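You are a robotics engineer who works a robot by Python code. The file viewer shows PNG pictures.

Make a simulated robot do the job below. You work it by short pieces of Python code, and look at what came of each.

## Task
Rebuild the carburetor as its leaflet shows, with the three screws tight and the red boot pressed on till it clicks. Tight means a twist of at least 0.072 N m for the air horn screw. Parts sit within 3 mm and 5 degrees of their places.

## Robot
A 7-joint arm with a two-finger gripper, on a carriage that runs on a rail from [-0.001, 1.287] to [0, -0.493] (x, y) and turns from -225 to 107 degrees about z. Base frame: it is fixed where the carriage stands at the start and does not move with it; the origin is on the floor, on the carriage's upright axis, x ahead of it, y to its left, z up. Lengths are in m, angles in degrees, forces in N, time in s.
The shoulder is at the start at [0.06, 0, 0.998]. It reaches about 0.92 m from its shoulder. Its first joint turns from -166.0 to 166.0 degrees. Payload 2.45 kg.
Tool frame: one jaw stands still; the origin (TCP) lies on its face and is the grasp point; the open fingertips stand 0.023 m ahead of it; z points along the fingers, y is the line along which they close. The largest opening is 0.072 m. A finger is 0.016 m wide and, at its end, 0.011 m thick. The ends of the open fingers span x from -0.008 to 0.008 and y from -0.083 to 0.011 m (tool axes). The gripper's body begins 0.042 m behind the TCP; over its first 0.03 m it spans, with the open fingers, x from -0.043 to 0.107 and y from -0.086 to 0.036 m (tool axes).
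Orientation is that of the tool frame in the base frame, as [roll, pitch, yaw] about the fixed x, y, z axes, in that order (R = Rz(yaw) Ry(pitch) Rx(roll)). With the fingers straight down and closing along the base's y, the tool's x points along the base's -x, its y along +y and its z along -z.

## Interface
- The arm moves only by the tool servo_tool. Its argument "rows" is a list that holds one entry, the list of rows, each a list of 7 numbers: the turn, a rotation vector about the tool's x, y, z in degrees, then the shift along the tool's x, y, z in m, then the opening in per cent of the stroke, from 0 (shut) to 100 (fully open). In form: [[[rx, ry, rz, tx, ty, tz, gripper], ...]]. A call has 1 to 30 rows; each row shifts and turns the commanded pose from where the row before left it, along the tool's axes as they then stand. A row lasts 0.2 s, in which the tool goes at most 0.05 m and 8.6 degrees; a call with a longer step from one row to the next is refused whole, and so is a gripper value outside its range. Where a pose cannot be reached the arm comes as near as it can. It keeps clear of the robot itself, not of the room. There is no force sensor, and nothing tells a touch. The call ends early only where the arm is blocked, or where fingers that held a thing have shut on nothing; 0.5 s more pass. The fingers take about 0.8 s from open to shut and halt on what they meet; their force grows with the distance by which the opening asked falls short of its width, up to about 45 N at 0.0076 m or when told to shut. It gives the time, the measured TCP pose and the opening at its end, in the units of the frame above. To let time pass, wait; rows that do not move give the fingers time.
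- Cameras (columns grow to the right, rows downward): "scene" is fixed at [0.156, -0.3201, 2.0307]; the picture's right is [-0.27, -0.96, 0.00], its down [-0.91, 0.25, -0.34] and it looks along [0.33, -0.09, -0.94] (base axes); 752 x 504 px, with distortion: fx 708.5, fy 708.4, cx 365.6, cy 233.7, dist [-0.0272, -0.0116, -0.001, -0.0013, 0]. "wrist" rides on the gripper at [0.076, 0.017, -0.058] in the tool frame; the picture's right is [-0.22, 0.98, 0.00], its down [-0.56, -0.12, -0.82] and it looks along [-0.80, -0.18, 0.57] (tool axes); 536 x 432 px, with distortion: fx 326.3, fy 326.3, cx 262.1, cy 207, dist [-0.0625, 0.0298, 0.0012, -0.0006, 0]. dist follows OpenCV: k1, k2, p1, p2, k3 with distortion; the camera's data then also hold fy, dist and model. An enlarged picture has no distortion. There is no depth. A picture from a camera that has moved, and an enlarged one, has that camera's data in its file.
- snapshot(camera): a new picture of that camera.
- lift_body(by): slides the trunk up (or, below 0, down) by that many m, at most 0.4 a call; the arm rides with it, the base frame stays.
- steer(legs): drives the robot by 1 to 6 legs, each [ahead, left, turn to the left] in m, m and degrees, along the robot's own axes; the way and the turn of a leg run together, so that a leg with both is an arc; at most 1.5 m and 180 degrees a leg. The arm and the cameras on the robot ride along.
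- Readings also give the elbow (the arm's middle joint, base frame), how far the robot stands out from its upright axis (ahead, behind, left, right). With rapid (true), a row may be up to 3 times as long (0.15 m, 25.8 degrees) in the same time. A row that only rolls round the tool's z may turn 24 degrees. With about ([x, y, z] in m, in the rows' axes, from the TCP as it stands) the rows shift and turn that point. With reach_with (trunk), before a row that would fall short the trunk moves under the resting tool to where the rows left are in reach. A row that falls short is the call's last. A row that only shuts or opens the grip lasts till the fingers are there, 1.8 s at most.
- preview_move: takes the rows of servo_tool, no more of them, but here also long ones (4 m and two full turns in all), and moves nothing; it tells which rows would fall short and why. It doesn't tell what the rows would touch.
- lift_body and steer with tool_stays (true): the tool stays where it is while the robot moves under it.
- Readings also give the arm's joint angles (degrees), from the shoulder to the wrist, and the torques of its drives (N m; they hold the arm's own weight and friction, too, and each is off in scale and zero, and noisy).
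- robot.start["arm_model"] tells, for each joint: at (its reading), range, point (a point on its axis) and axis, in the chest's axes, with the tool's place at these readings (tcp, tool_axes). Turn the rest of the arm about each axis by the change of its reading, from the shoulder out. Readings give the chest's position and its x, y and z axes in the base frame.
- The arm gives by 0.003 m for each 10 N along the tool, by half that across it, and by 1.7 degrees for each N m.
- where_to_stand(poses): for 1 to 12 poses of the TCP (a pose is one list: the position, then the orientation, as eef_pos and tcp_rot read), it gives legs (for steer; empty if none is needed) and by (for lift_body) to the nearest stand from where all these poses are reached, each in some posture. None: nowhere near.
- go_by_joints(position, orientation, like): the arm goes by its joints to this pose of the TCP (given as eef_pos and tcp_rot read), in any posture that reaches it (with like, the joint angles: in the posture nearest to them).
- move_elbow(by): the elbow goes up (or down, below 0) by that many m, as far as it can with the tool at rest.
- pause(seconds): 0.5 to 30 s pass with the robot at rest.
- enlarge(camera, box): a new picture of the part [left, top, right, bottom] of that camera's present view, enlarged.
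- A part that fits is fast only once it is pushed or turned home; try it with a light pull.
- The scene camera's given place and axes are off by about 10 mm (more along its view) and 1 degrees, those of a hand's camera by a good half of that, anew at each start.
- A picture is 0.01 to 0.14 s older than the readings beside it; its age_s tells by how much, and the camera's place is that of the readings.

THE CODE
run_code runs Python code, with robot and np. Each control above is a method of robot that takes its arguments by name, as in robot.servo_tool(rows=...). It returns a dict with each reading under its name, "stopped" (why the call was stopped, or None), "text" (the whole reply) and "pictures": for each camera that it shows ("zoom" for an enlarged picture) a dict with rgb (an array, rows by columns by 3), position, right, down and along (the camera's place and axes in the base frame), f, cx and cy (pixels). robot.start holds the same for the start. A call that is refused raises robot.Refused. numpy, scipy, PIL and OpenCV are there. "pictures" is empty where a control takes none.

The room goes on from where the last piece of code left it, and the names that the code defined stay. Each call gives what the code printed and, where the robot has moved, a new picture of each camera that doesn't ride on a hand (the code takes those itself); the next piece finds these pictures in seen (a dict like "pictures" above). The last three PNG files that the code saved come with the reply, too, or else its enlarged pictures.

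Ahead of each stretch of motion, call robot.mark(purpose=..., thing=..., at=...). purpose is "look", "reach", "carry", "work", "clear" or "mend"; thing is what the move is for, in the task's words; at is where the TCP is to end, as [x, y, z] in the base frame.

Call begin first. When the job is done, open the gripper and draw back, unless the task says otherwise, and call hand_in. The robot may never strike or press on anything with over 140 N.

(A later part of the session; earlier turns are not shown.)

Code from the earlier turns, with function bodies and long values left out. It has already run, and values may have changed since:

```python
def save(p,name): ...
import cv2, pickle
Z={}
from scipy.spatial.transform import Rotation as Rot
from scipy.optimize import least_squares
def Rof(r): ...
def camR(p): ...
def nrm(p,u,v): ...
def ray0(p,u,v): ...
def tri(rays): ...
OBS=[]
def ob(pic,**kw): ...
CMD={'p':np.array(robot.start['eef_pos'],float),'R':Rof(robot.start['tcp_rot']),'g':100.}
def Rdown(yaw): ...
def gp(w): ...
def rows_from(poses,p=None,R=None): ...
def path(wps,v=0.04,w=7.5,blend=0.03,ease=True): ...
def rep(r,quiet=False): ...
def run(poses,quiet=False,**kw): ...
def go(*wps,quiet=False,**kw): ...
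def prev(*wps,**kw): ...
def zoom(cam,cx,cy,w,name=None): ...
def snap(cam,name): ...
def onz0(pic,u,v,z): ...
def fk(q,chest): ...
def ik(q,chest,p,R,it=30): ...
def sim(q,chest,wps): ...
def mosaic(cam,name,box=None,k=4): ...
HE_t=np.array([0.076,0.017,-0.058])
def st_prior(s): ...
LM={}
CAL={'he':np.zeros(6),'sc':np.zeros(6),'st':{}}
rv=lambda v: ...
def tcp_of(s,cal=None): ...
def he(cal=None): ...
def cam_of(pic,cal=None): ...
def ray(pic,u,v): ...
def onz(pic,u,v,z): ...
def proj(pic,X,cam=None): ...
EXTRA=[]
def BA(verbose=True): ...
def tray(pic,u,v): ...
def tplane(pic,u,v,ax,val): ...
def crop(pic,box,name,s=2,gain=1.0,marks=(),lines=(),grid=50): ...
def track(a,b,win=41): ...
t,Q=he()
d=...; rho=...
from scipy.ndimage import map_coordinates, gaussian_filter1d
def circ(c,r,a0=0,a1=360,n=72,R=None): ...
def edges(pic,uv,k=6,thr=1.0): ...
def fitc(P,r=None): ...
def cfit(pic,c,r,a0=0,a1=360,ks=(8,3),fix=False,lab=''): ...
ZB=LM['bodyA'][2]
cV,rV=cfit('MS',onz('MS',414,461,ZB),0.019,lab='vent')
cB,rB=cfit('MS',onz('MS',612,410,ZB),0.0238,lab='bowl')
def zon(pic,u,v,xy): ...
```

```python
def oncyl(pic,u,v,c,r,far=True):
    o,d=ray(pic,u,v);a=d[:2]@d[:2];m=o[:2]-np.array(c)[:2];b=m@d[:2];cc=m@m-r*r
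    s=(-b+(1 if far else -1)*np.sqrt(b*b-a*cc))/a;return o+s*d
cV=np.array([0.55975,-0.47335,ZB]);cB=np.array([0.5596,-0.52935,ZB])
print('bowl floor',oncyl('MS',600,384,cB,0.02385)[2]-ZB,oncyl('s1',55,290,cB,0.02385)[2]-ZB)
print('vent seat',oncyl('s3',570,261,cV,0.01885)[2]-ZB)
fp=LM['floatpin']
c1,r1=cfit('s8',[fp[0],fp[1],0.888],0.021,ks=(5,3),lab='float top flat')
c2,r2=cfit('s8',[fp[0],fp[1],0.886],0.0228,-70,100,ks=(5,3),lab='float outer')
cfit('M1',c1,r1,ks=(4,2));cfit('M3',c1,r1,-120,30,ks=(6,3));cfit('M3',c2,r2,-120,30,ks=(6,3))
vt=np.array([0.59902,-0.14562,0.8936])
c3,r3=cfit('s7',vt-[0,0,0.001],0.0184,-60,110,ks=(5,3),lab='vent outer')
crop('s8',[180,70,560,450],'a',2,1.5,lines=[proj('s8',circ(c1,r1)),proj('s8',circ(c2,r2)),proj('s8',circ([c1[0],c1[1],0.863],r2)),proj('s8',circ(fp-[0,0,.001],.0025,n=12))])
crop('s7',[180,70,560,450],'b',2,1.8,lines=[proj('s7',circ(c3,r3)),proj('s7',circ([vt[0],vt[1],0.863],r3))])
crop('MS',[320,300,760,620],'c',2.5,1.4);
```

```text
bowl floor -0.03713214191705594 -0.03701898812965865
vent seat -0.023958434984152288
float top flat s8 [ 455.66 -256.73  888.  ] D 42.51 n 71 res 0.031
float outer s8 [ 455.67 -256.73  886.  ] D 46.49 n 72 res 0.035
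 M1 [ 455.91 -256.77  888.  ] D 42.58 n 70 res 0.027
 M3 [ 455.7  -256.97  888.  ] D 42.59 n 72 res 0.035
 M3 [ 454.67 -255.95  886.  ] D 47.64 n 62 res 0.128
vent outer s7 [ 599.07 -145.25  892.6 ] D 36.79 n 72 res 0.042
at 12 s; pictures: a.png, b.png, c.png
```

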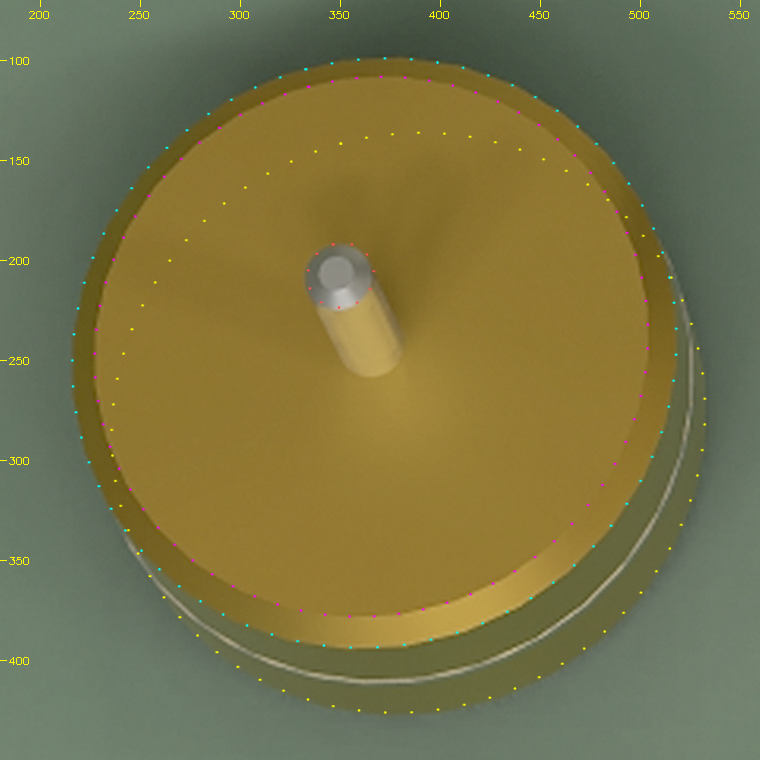

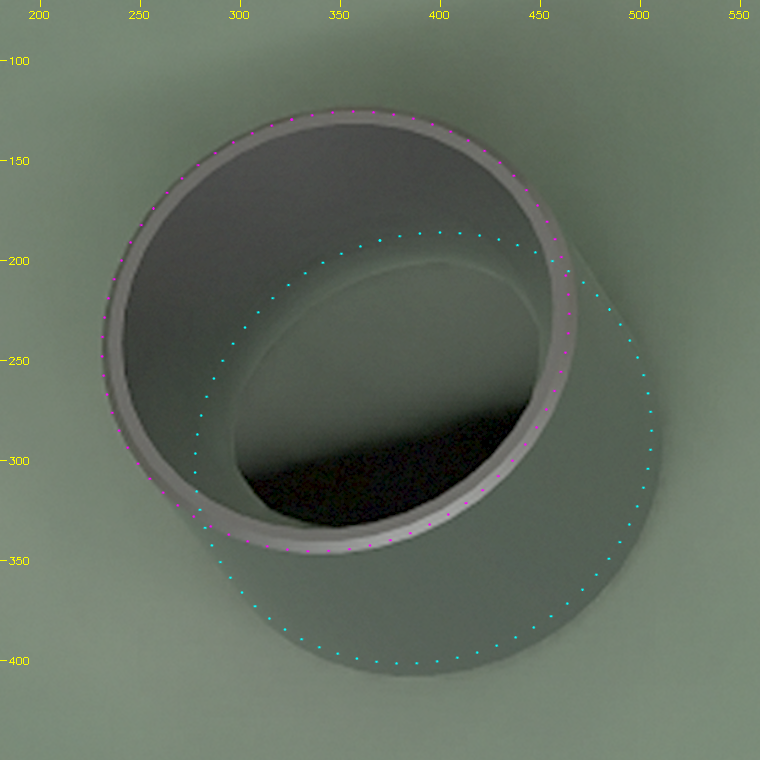

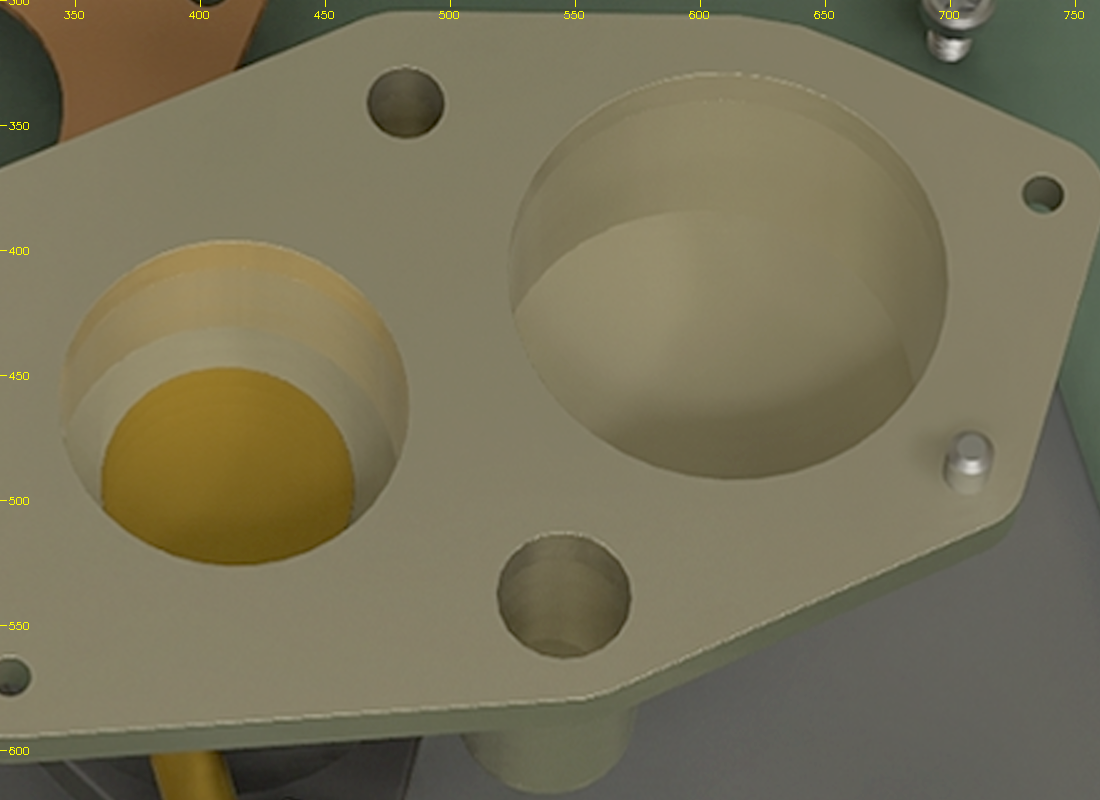

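```python
ZT=0.861
def sync(s,rot=True):
    P,R=tcp_of(s)
    print('sync',s,'true-cmd mm',np.round((P-CMD['p'])*1000,2),'deg',np.round(Rot.from_matrix(R@CMD['R'].T).as_rotvec(degrees=True),2))
    CMD['p']=P.copy()
    if rot: CMD['R']=R.copy()
def at(X,R,off): return np.array(X,float)-R@np.array(off,float)
sync('M3',rot=False)
R=Rdown(170);fp=np.array([0.45575,-0.25685,0.9103])
gF=at(fp,R,[0,-0.0035,0.006]);print(gF)
robot.mark(purpose='reach',thing='float',at=gF.tolist())
go((gF+[0,0,0.028],R,gp(0.018)))
mosaic('wrist','M4');save(Z['M4'],'M4.png');print(st_prior('M4')[0]-CMD['p'])
def show(pic,name=None,s=0.6,gain=1.3,lines=(),lm=True):
    h,w=Z[pic]['rgb'].shape[:2];o,Rc=cam_of(pic)
    mk=[proj(pic,X) for n,X in LM.items() if (X-o)@Rc[:,2]>0.02] if lm else []
    crop(pic,[0,0,w,h],name or pic+'s',s,gain,marks=mk,lines=lines,grid=100)
show('M4')
```

```text
sync M3 true-cmd mm [ 1.95 -0.73  0.18] deg [-0.1  -0.08 -0.42]
[ 0.4564 -0.2534  0.9163]
t 13.3 pos [0.457, -0.2529, 0.9465] rot [-179.9, 0.2, 169.7] open 0.0178 | err mm [0.6 0.5 2.2] deg [-0.13 -0.18 -0.3 ] stopped None
   q [-4.2, 21.8, 13.5, 121.5, -19.9, 43.4, 22.6] tau [0.75, -17.15, 1.04, -5.36, 0.28, -0.06, 0.07] chest [0.0002, -0.3572, 0.9985]
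[0.0006 0.0001 0.0019]
at 13 s; pictures: scene, M4s.png
```

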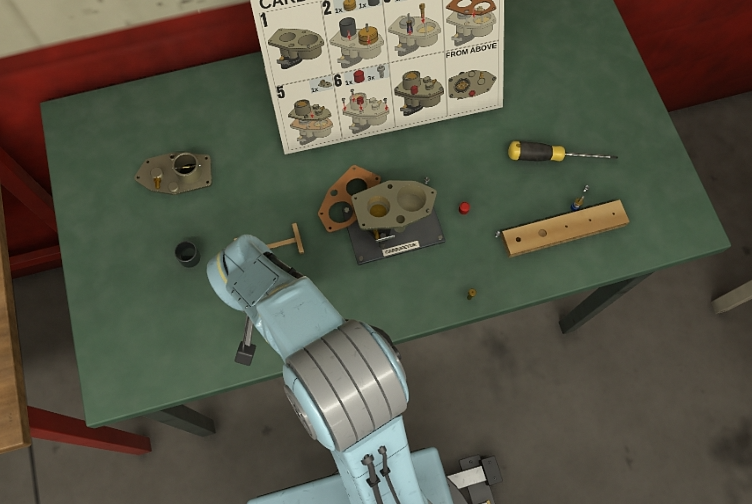

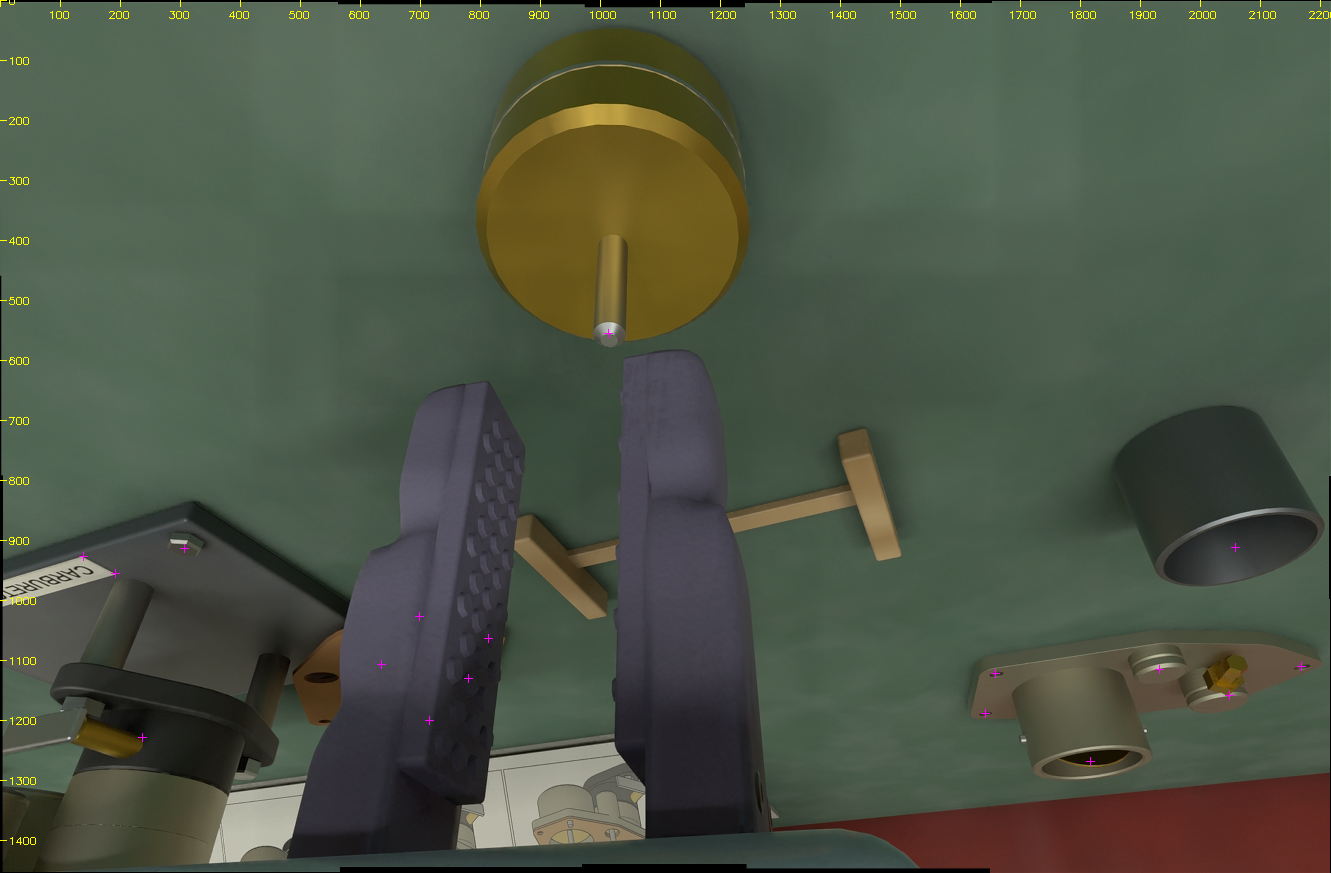

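```python
def fmask(pic):
    p=Z[pic];w=p['r']['opening'];m=np.zeros(p['rgb'].shape[:2],np.uint8);cam=he()
    for y0,sg in((0,1),(-w,-1)):
        for (z0,z1,xx0,xx1,t0,t1) in((0.0235,0.0,0.0085,0.0105,0.0115,0.0145),(0.0,-0.045,0.0105,0.012,0.0145,0.018)):
            X=[[sx*xx,y0+sg*t_,z] for sx in(-1,1) for z,xx,tt in((z0,xx0,t0),(z1,xx1,t1)) for t_ in(0,tt)]
            cv2.fillConvexPoly(m,cv2.convexHull(np.int32(proj(pic,np.array(X),cam))),1)
    m[max(0,int(p['cy']+p['f']*0.40)):]=1
    m[p['rgb'].sum(2)==0]=1
    return cv2.dilate(m,np.ones((9,9),np.uint8))
def edges2(pic,uv,k,mask,thr=0.8):
    im=Z[pic]['rgb'];t=np.gradient(uv,axis=0);t/=np.linalg.norm(t,axis=1)[:,None]+1e-12;n=np.stack([t[:,1],-t[:,0]],1)
    s=np.arange(-k-3,k+3.01,0.25)
    ok=(uv[:,0]>k+5)&(uv[:,0]<im.shape[1]-k-5)&(uv[:,1]>k+5)&(uv[:,1]<im.shape[0]-k-5)
    P=uv[:,None,None,:]+s[None,:,None,None]*n[:,None,None,:]+np.arange(-2,3)[None,None,:,None]*t[:,None,None,:]
    v=np.stack([map_coordinates(im[...,c],[P[...,1],P[...,0]],order=1,output=float).mean(2) for c in range(3)],2)
    g=np.linalg.norm(gaussian_filter1d(v,3,axis=1,order=1),axis=2)*4;g[:,:12]=0;g[:,-12:]=0
    i=g.argmax(1);ok&=(g.max(1)>thr)&(i>12)&(i<len(s)-13);E=uv+s[i][:,None]*n
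    if mask is not None:
        for A in(uv,E):
            q=np.clip(A,0,[im.shape[1]-1,im.shape[0]-1]).astype(int);ok&=mask[q[:,1],q[:,0]]==0
    return ok,E,n
def fitcurves(pic,model,x0,sig,ks=(14,6,3),mask=None,pts=None,lab=''):
    """model(x)-> list of uv polylines; pts(x)-> px residuals"""
    x=np.array(x0,float);sig=np.array(sig,float)
    if pts is not None: x=least_squares(lambda x:np.r_[pts(x),(x-x0)/sig],x,x_scale=sig).x
    for k in ks:
        M=[edges2(pic,uv,k,mask) for uv in model(x)]
        def res(x,raw=False):
            e=[((uv-E)*n).sum(1)[ok] for uv,(ok,E,n) in zip(model(x),M)]
            if raw: return e
            e=np.concatenate(e);c=max(0.7,k/5);e=np.sign(e)*c*np.sqrt(np.log1p((e/c)**2))/1.5
            return np.r_[e,(x-x0)/sig,pts(x) if pts is not None else []]
        r=least_squares(res,x,x_scale=sig);x=r.x
    sd=np.sqrt(np.diag(np.linalg.pinv(r.jac.T@r.jac)))
    print(lab,'fit',[(len(e),round(float(np.median(np.abs(e))),2)) if len(e) else 0 for e in res(x,True)],'sd',np.round(sd*1000,2))
    return x
def locate(pic,curves,pts=None,sig=(0.0015,)*3+(0.0015,)*3,ks=(14,6,3),mask=None):
    P,R=st_prior(pic);t,Q=he()
    cam=lambda x:(P+x[:3]+rv(x[3:])@R@t,rv(x[3:])@R@Q)
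    pf=None if not pts else (lambda x:np.concatenate([proj(pic,LM[n] if isinstance(n,str) else np.array(n),cam(x))-uv for n,uv in pts.items()])/1.5)
    m=fmask(pic) if mask is None else fmask(pic)|mask
    x=fitcurves(pic,lambda x:[proj(pic,c,cam(x)) for c in curves],np.zeros(6),sig,ks,m,pf,'locate')
    CAL['st'][pic]=x;P2,R2=tcp_of(pic)
    print('  TCP',np.round(P2*1000,2),np.round(Rot.from_matrix(R2).as_euler('xyz',degrees=True),2),'vs reading',np.round(x[:3]*1000,2),np.round(np.degrees(x[3:]),2),'vs cmd',np.round((P2-Z[pic]['cmd'][0])*1000,2))
    return P2,R2
def intool(pic,X):
    P,R=tcp_of(pic);return (np.asarray(X)-P)@R
cur=[circ([*fp[:2],0.888],0.02128),circ([*fp[:2],0.886],0.02325,70,270)]
locate('M4',cur,dict(floatpin=(1015,564),lab4=(139,930),lab3=(192,958),hornA=(1642,1189),hornB=(1659,1123),hornC=(2169,1110)))
print(intool('M4',fp))
crop('M4',[750,20,1300,640],'a',1.5,1.4,lines=[proj('M4',c) for c in cur+[circ([*fp[:2],0.863],0.02325,80,260),circ(fp,0.0013,n=12)]]);
```

```text
locate fit [(71, 0.29), (72, 0.33)] sd [0.05 0.05 0.1  0.78 0.72 0.48]
  TCP [ 457.06 -253.62  945.06] [-179.86    0.35  169.61] vs reading [ 0.11 -0.28 -1.16] [-0.02 -0.12 -0.01] vs cmd [ 0.7  -0.22  0.76]
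[ 0.0009 -0.0033  0.0348]
at 13 s; pictures: a.png
```

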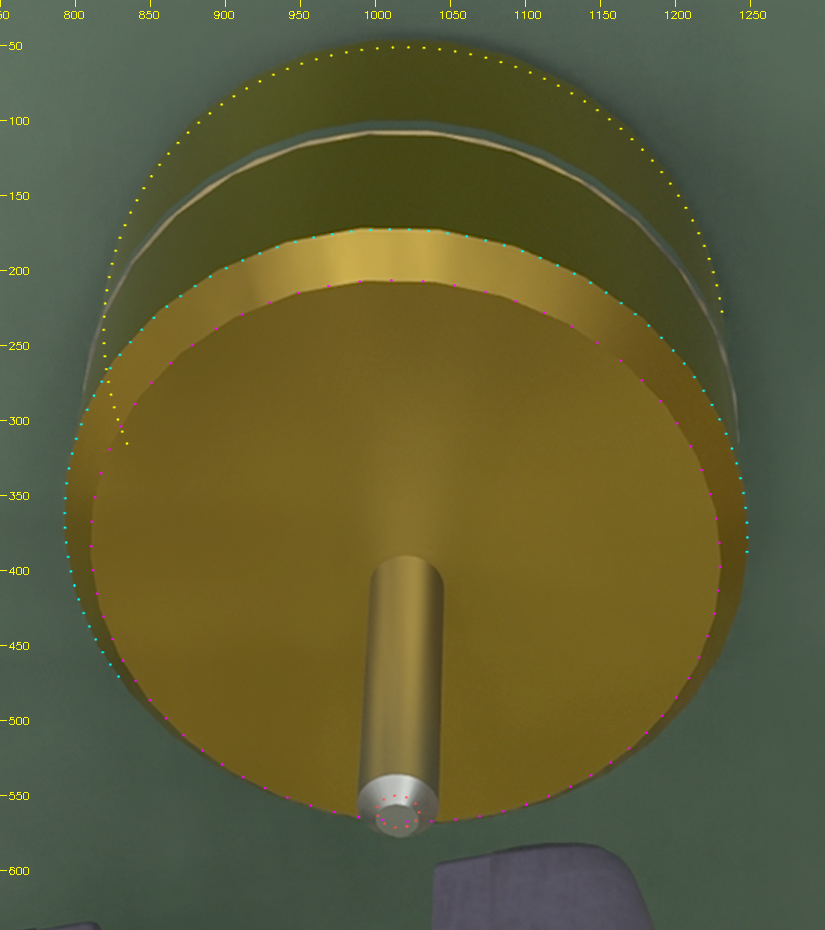

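```python
sync('M4')
go((at(fp,R,[0,-0.0031,0.006]),R,gp(0.014)),v=0.015)
def grip(w,quiet=False):
    return run([(CMD['p'],CMD['R'],gp(w))],quiet)
grip(0)
mosaic('wrist','M5');show('M5')
locate('M5',cur);print(intool('M5',fp))
```

```text
sync M4 true-cmd mm [ 0.7  -0.22  0.76] deg [-0.2  -0.32 -0.39]
t 14.3 pos [0.4558, -0.2527, 0.9166] rot [-179.8, -0.3, 170.1] open 0.0153 | err mm [-0.5  1.1  0.3] deg [-0.15  0.33  0.1 ] stopped None
   q [-4.8, 25.1, 12.7, 123.0, -19.7, 38.4, 24.4] tau [0.64, -17.59, 0.82, -5.1, 0.19, -0.09, 0.13] chest [0.0003, -0.3571, 0.9985]
t 15.1 pos [0.4558, -0.2528, 0.9167] rot [-179.8, -0.3, 170.1] open 0.0046 | err mm [-0.5  1.   0.4] deg [-0.15  0.33  0.1 ] stopped None
   q [-4.8, 25.1, 12.7, 123.0, -19.7, 38.4, 24.4] tau [0.56, -16.93, 1.26, -5.12, 0.17, -0.15, 0.03] chest [0.0003, -0.3572, 0.9985]
locate fit [(46, 0.5), (71, 0.25)] sd [0.07 0.05 0.09 1.33 1.4  1.5 ]
  TCP [ 455.67 -255.08  915.69] [-179.91   -0.34  170.15] vs reading [-0.47 -1.18 -0.79] [ 0.02 -0.02  0.  ] vs cmd [-0.62 -1.28 -0.61]
[-0.0004 -0.0017  0.0054]
at 15 s; pictures: scene, M5s.png
```

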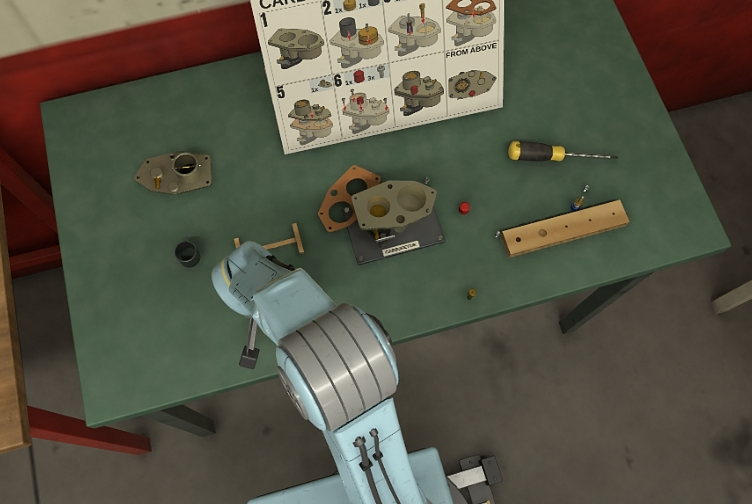

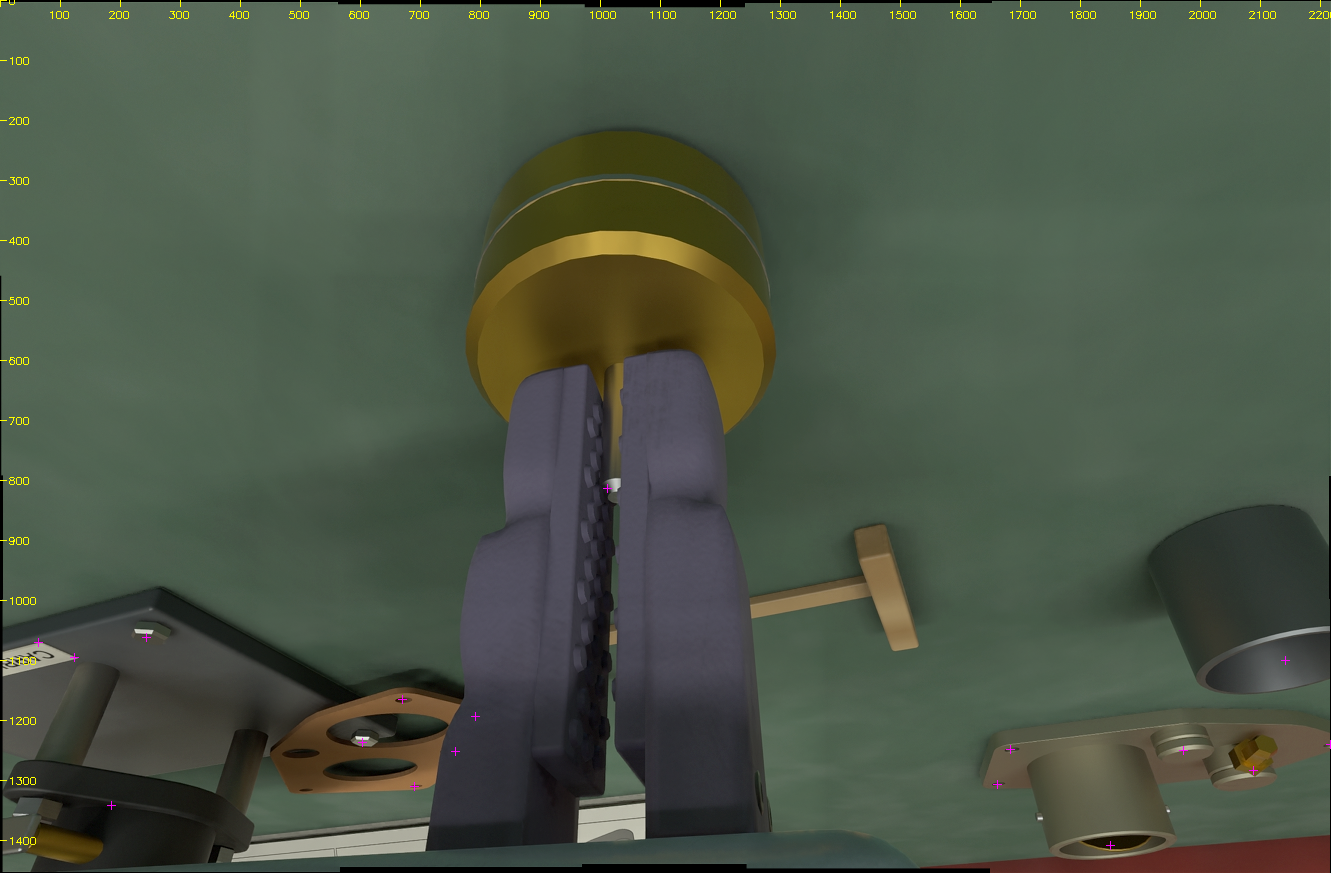

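```python
CMD['R']=rv(np.radians([0.03,0.24,0.08]))@CMD['R']
offF=intool('M5',[*fp[:2],0.861]);print(offF)
R=Rdown(180);tF=at(cB-[0,0,0.037],R,offF)
robot.mark(purpose='carry',thing='float',at=tF.tolist())
go((CMD['p']+[0,0,0.04],None,None),([0.52,-0.38,1.065],Rdown(176),None),([tF[0],tF[1],1.065],R,None),(tF+[0,0,0.045],R,None),blend=0.05)
mosaic('wrist','M6');show('M6')
```

```text
[-0.0007 -0.0016  0.0547]
t 17.9 pos [0.5588, -0.5261, 1.032] rot [179.7, 0.0, -179.9] open 0.0046 | err mm [-0.1  1.6 -1.4] deg [0.3 0.  0.1] stopped None
   q [24.6, 28.2, 8.7, 91.3, -24.2, 71.6, -34.9] tau [1.11, -21.44, 0.58, -7.93, 0.12, -0.15, 0.09] chest [0.0003, -0.3572, 0.9985]
at 18 s; pictures: scene, M6s.png
```

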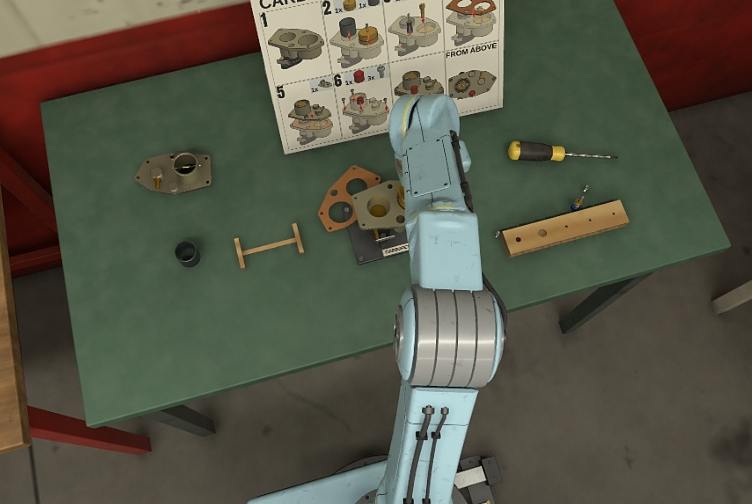

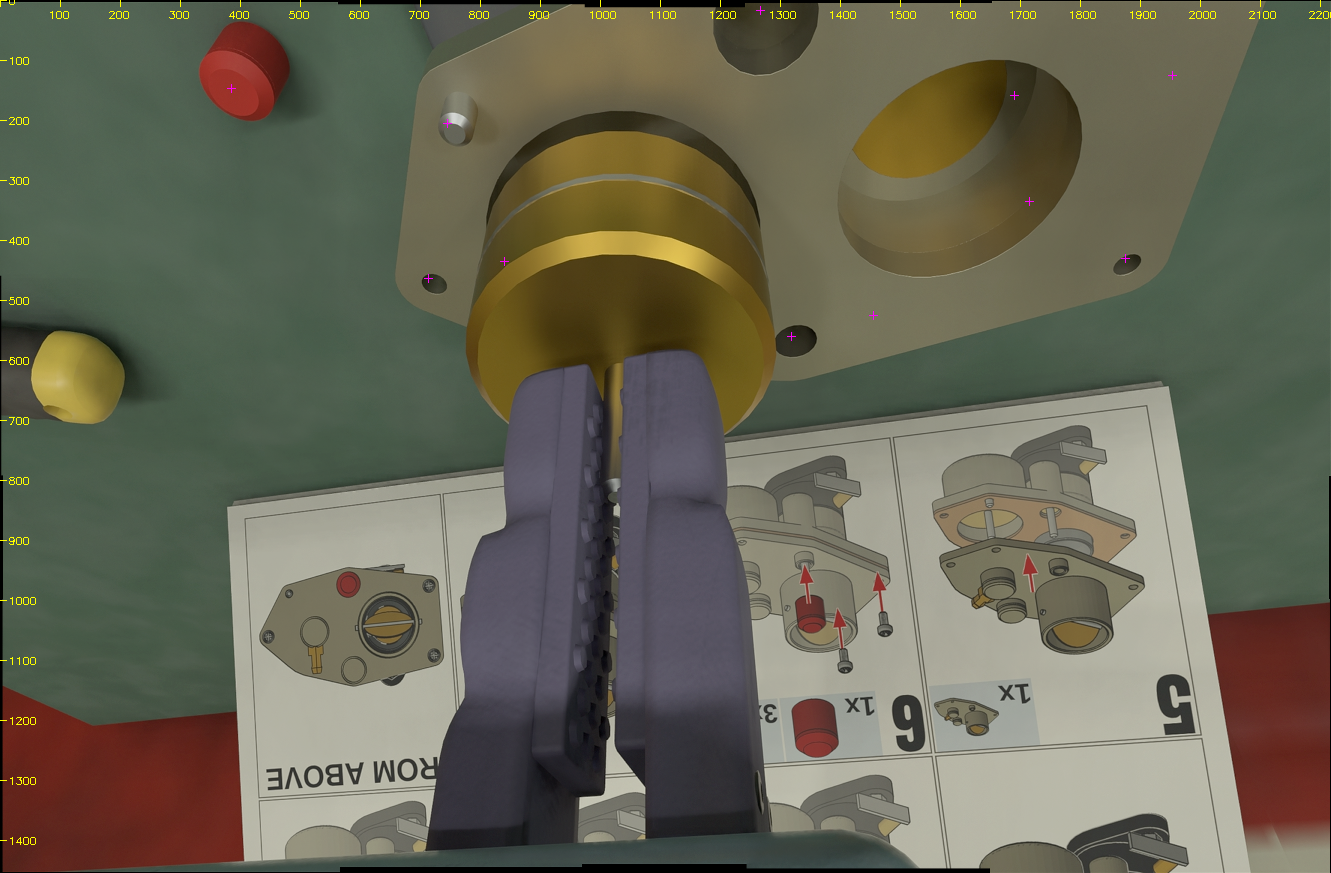

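```python
B0=np.array([0.55968,-0.50133,ZB]);BR=rv([0,0,np.radians(-0.13)])
HOLE=dict(A=(-24,60,4.42),B=(24,60,4.42),C=(0,-64,4.42),J=(29,0,8.42),P=(-31,0,14.41),V=(0,28,37.72),F=(0,-28,47.68),D=(-29,-46,5))
hp=lambda n,dz=0.: B0+BR@np.array([HOLE[n][0]/1000,HOLE[n][1]/1000,dz])
def hc(n,a0=0,a1=360,dz=0.,d=None,k=None): 
    d=d or HOLE[n][2]; return circ(hp(n,dz),d/2000,a0,a1,n=k or (60 if d>20 else 30))
bc=[hc(n) for n in 'BCJPV']+[hc('F',120,210)]
P,Rm=locate('M6',bc,dict(bodyC=(723,473),bodyJ=(1327,568),bodyB=(1878,440)))
def held(pic,curves,c0,R0=None,sig=(0.002,)*3+(0.02,0.02,1e-5),ks=(10,5,3),pts=None,mask=None):
    """pose of a held object (curves in its own frame, z up) in the tool frame"""
    R0=Rdown(180).T if R0 is None else R0;cam=he();c0=np.array(c0,float)
    f=lambda x,c: proj(pic,c0+x[:3]+np.array(c)@(rv(x[3:])@R0).T,cam)
    pf=None if not pts else (lambda x:np.concatenate([f(x,X)-uv for X,uv in pts])/1.5)
    x=fitcurves(pic,lambda x:[f(x,c) for c in curves],np.zeros(6),sig,ks,fmask(pic) if mask is None else mask,pf,'held')
    print('  in tool',np.round((c0+x[:3])*1000,2),'tilt',np.round(np.degrees(x[3:]),2));return c0+x[:3],rv(x[3:])@R0,[f(x,c) for c in curves]
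fc=[circ([0,0,0.027],0.02128),circ([0,0,0.025],0.02325,70,270),circ([0,0,0.001],0.02325,110,220)]
c,Ro,L=held('M6',fc,offF)
print('float bottom - bowl',np.round((P+Rm@c-hp('F'))*1000,2))
crop('M6',[600,0,1950,700],'a',1,1.3,lines=[proj('M6',c_) for c_ in bc]+L);
```

```text
locate fit [(30, 0.28), (30, 0.28), (30, 0.28), (18, 0.57), (60, 0.43), (60, 0.24)] sd [0.06 0.06 0.07 0.79 1.1  0.56]
  TCP [ 557.72 -527.49 1031.47] [ 179.67    0.05 -179.93] vs reading [-1.11 -0.54 -0.24] [0.01 0.1  0.02] vs cmd [-1.17  0.21 -1.94]
held fit [(45, 0.46), (71, 0.26), (72, 0.27)] sd [0.05 0.05 0.1  1.76 1.29 0.01]
  in tool [-0.61 -1.66 54.71] tilt [-0.01 -0.12  0.  ]
float bottom - bowl [-1.23  0.48  6.03]
at 18 s; pictures: a.png
```

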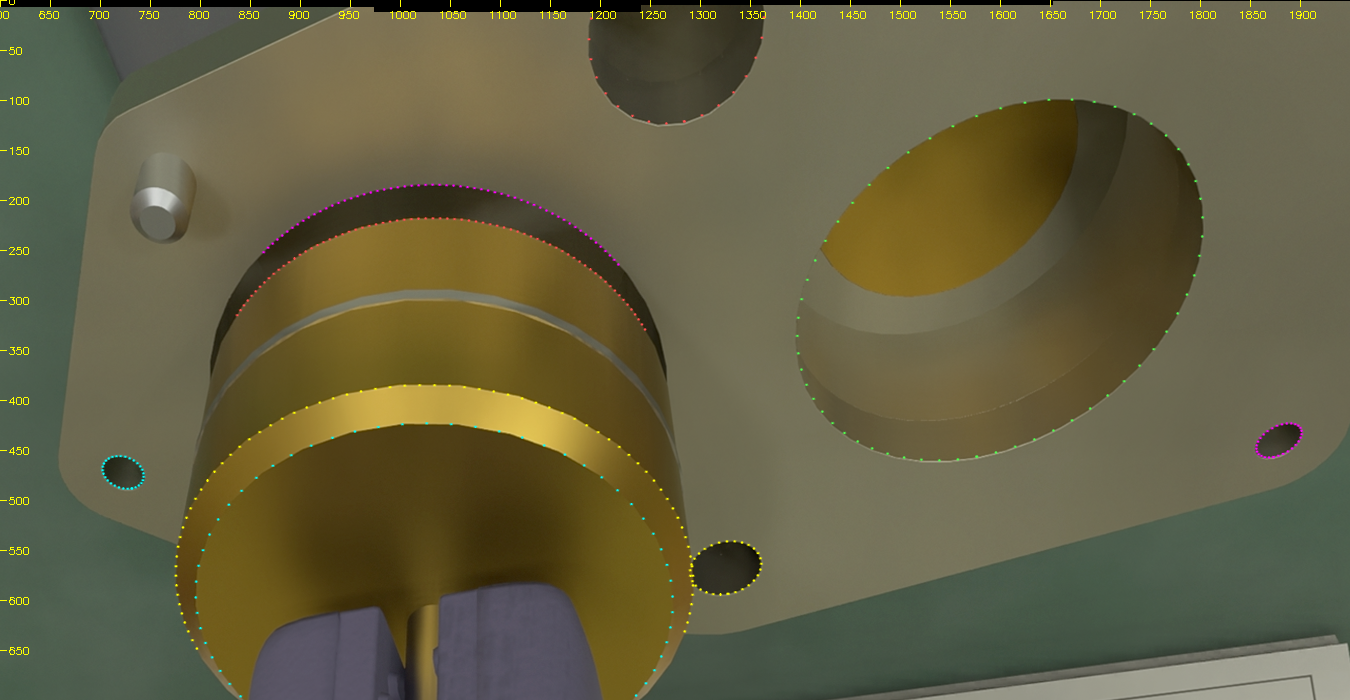

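```python
def nudge(*ds,g=None,v=0.008,dR=None,quiet=False):
    p=CMD['p'].copy();w=[];Rn=CMD['R'] if dR is None else rv(np.radians(dR))@CMD['R']
    for d in ds: p=p+np.array(d)/1000.;w.append((p,Rn,g))
    return go(*w,v=v,blend=0.002,quiet=quiet)
nudge([1.2,-0.45,-3],[0,0,-7],v=0.005)
mosaic('wrist','M7',[130,0,500,210])
P,Rm=locate('M7',bc[:5]);c,Ro,L=held('M7',fc[:2],c)
print('float bottom - bowl',np.round((P+Rm@c-hp('F'))*1000,2))
show('M7',s=0.8,lines=[proj('M7',c_) for c_ in bc]+L,lm=False)
```

```text
t 19.0 pos [0.559, -0.529, 1.0212] rot [179.7, 0.0, 180.0] open 0.0046 | err mm [-1.1 -0.8 -2.2] deg [ 0.3 -0.  -0. ] stopped None
   q [24.7, 28.9, 8.7, 92.0, -23.8, 69.9, -34.3] tau [0.36, -21.08, 0.74, -7.41, 0.09, -0.15, 0.09] chest [0.0004, -0.3572, 0.9985]
locate fit [(30, 0.26), (30, 0.25), (30, 0.02), (22, 0.36), (60, 0.52)] sd [0.06 0.05 0.06 0.74 1.12 0.56]
  TCP [ 558.58 -528.73 1021.58] [179.7    0.1  179.97] vs reading [-0.68 -0.05  0.44] [-0.01  0.02  0.02] vs cmd [-1.52 -0.58 -1.83]
held fit [(45, 0.42), (71, 0.27)] sd [0.18 0.09 0.1  2.86 4.59 0.01]
  in tool [-0.55 -1.64 54.7 ] tilt [-0.06 -0.05 -0.  ]
float bottom - bowl [-0.4  -0.76 -3.85]
at 19 s; pictures: scene, M7s.png
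```

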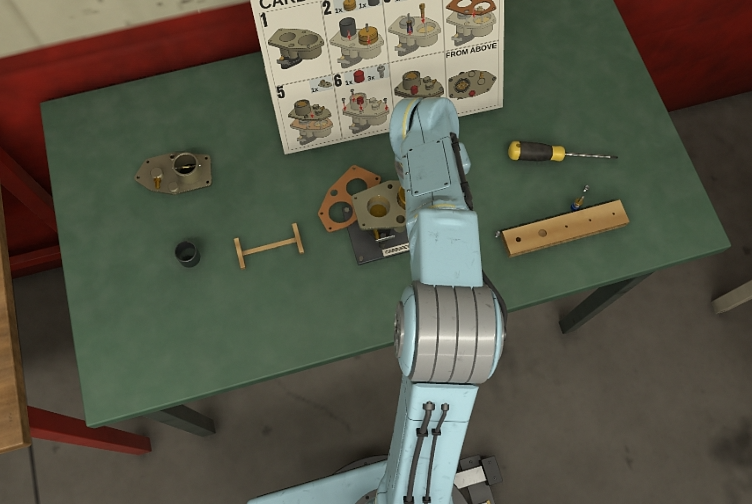

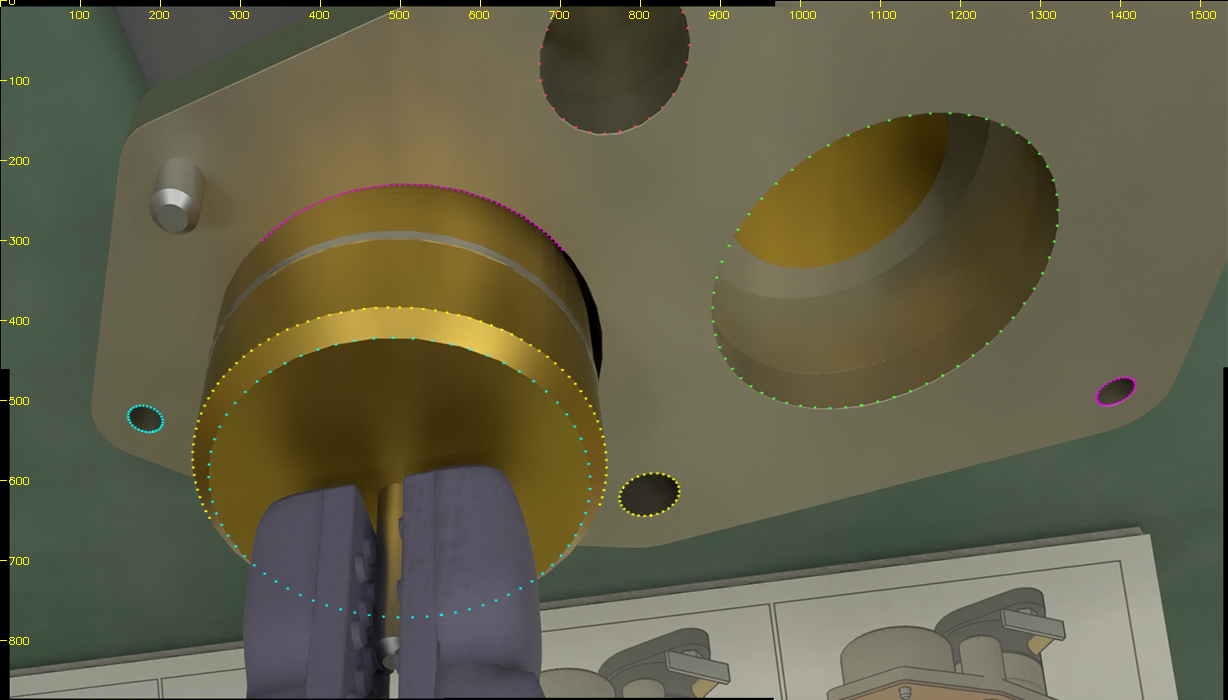

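```python
nudge([0.4,0.65,-3],[0,0,-29],v=0.01)
mosaic('wrist','M8',[130,0,530,210])
P,Rm=locate('M8',bc[:5])
print('float bottom - bowl',np.round((P+Rm@c-hp('F'))*1000,2))
show('M8',s=0.8,lines=[proj('M8',c_) for c_ in bc]+[proj('M8',c+circ([0,0,0.05],0.0013,n=12)@Ro.T,he())],lm=False)
```

```text
t 20.5 pos [0.559, -0.5274, 0.9905] rot [179.7, 0.0, -179.9] open 0.0046 | err mm [-1.5  0.1 -0.9] deg [0.3 0.  0.1] stopped None
   q [25.7, 31.0, 10.3, 94.6, -23.6, 64.4, -31.1] tau [1.01, -21.41, 0.88, -7.03, 0.09, -0.06, 0.05] chest [0.0003, -0.3572, 0.9989]
locate fit [(30, 0.21), (30, 0.26), (30, 0.25), (30, 0.42), (60, 0.61)] sd [0.04 0.03 0.04 0.53 0.92 0.5 ]
  TCP [ 558.75 -528.1   990.25] [ 179.74    0.1  -180.  ] vs reading [-0.02 -0.5  -0.7 ] [-0.04  0.03  0.  ] vs cmd [-1.75 -0.59 -1.16]
float bottom - bowl [ -0.22  -0.15 -35.18]
at 20 s; pictures: scene, M8s.png
```

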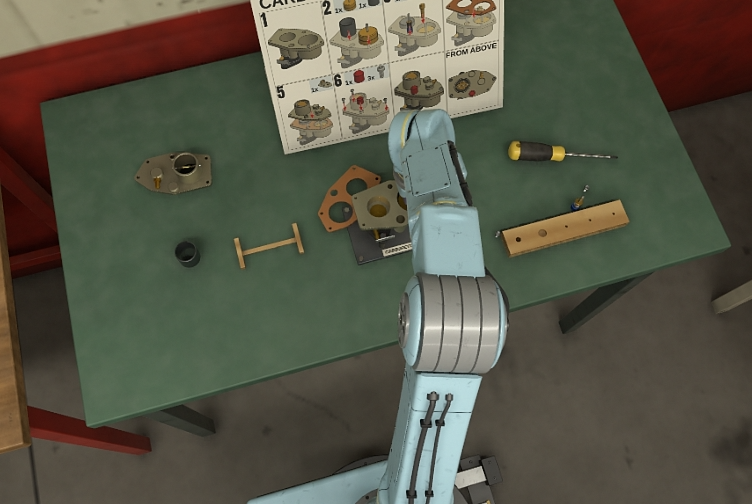

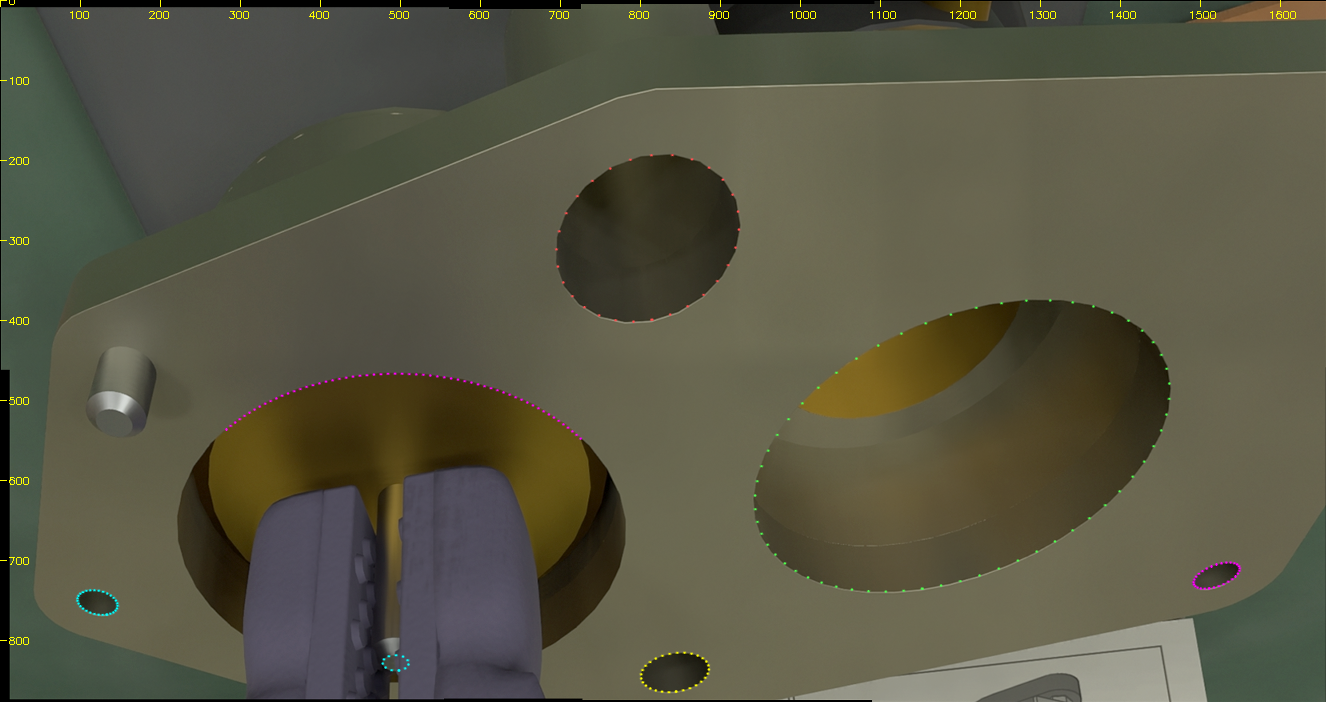

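```python
def go(*wps,quiet=False,dwell=0,**kw):
    ps=path(wps,**kw);return run(ps+[ps[-1]]*dwell,quiet=quiet)
robot.mark(purpose='clear',thing='float',at=(CMD['p']+[0,0,0.045]).tolist())
grip(0.009)
CMD['p']+=np.array([-1.0,-0.3,-1.0])/1000
go((CMD['p']+[0,0.0012,0.004],None,None),(CMD['p']+[0,0.0012,0.045],None,None),v=0.025,blend=0.002)
mosaic('wrist','M9',[130,0,530,210]);locate('M9',bc[:5]);show('M9',s=0.6,lm=False)
R=Rdown(180);gV=at(vt,R,[0,-0.01875-0.0008,0.016])
robot.mark(purpose='reach',thing='venturi',at=gV.tolist())
go(([0.575,-0.37,1.04],R,gp(0.05)),(gV+[0,0,0.07],R,None),(gV+[0,0,0.017],R,None),blend=0.06,dwell=1)
mosaic('wrist','M10');show('M10')
```

```text
t 21.0 pos [0.5591, -0.5274, 0.9905] rot [179.7, 0.0, -179.9] open 0.0082 | err mm [-1.4  0.1 -0.9] deg [0.3 0.  0.1] stopped None
   q [25.7, 31.1, 10.3, 94.5, -23.6, 64.4, -31.1] tau [0.46, -21.67, 1.26, -7.27, 0.17, -0.22, 0.08] chest [0.0003, -0.3571, 0.9989]
t 22.2 pos [0.5592, -0.5261, 1.0354] rot [179.7, 0.1, -179.9] open 0.0082 | err mm [-0.3  0.5 -0. ] deg [ 0.3 -0.1  0.1] stopped None
   q [25.6, 28.3, 10.3, 90.7, -25.3, 72.5, -34.4] tau [0.91, -19.84, 0.75, -6.94, 0.21, -0.34, 0.08] chest [0.0002, -0.3572, 0.9989]
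locate fit [(30, 0.22), (30, 0.23), (30, 0.13), (14, 0.4), (60, 0.72)] sd [0.08 0.08 0.08 0.89 1.21 0.64]
  TCP [ 558.85 -527.88 1035.86] [179.78   0.02 179.98] vs reading [-0.4  -0.95  0.74] [-0.03 -0.   -0.  ] vs cmd [-0.64 -1.28  0.45]
t 25.3 pos [0.5996, -0.1256, 0.9279] rot [179.8, 0.0, 180.0] open 0.0502 | err mm [0.6 0.5 1.3] deg [ 0.2 -0.   0. ] stopped None
   q [-15.4, 43.2, 13.2, 83.9, -28.1, 63.3, 14.2] tau [1.1, -25.88, 1.6, -6.7, 0.21, -0.2, 0.05] chest [0.0002, -0.3571, 0.9984]
at 25 s; pictures: scene, M9s.png, M10s.png
```

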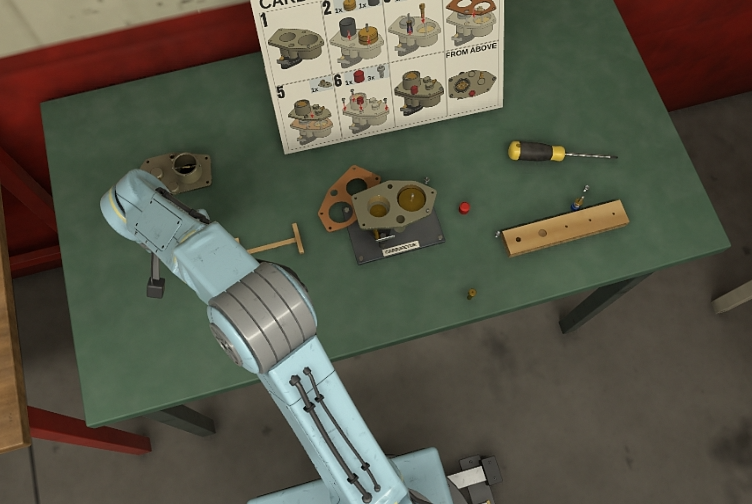

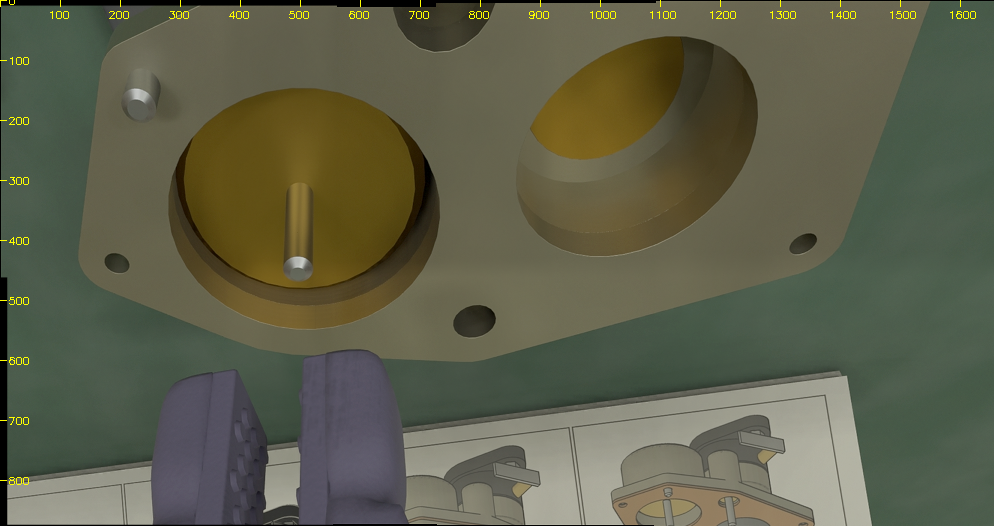

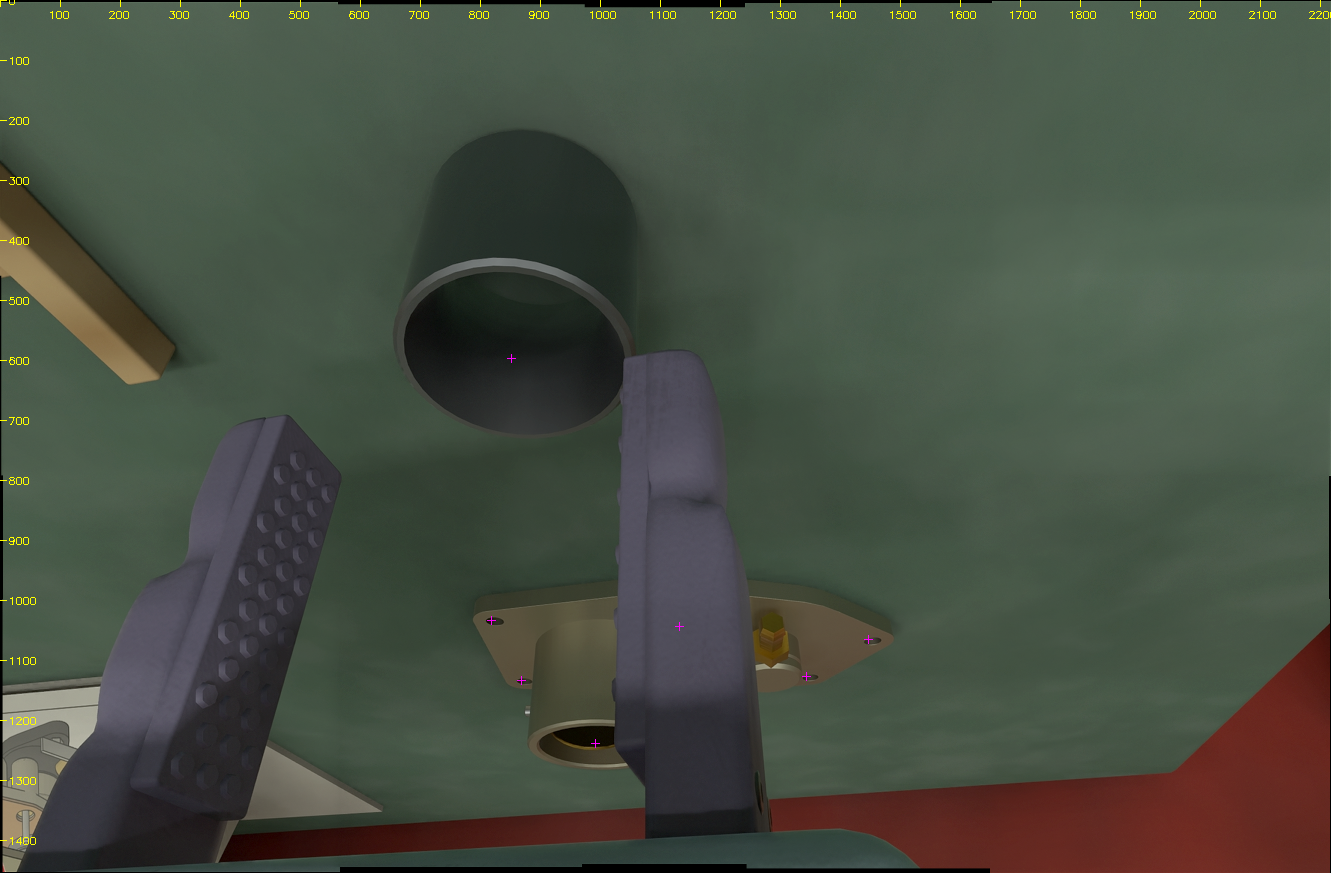

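```python
print('float pin top above body',zon('M9',496,452,hp('F'))-ZB)
vc=[circ(vt,0.01696)]
P,Rm=locate('M10',vc,dict(hornB=(824,1035),hornC=(1454,1067),hornD=(1349,1128)))
print(intool('M10',vt))
cfit('M10',vt-[0,0,0.001],0.01875,80,280,ks=(4,2));cfit('M10',[*vt[:2],0.8615],0.01875,90,250,ks=(8,3))
crop('M10',[600,180,1120,760],'a',1.6,1.6,lines=[proj('M10',c) for c in vc+[circ(vt-[0,0,0.001],0.01875),circ([*vt[:2],0.8615],0.01875,80,260)]]);
```

```text
float pin top above body 0.012984138717157867
locate fit [(63, 0.26)] sd [0.1  0.08 0.15 1.28 0.98 0.89]
  TCP [ 600.11 -127.58  926.04] [ 179.75    0.16 -179.99] vs reading [ 0.63 -1.18 -1.46] [ 0.   -0.11 -0.03] vs cmd [ 1.09 -1.51 -0.56]
[ 0.0012 -0.0182  0.0324]
 M10 [ 599.22 -145.74  892.6 ] D 37.53 n 69 res 0.018
 M10 [ 598.12 -145.11  861.5 ] D 36.86 n 68 res 0.027
at 25 s; pictures: a.png
```

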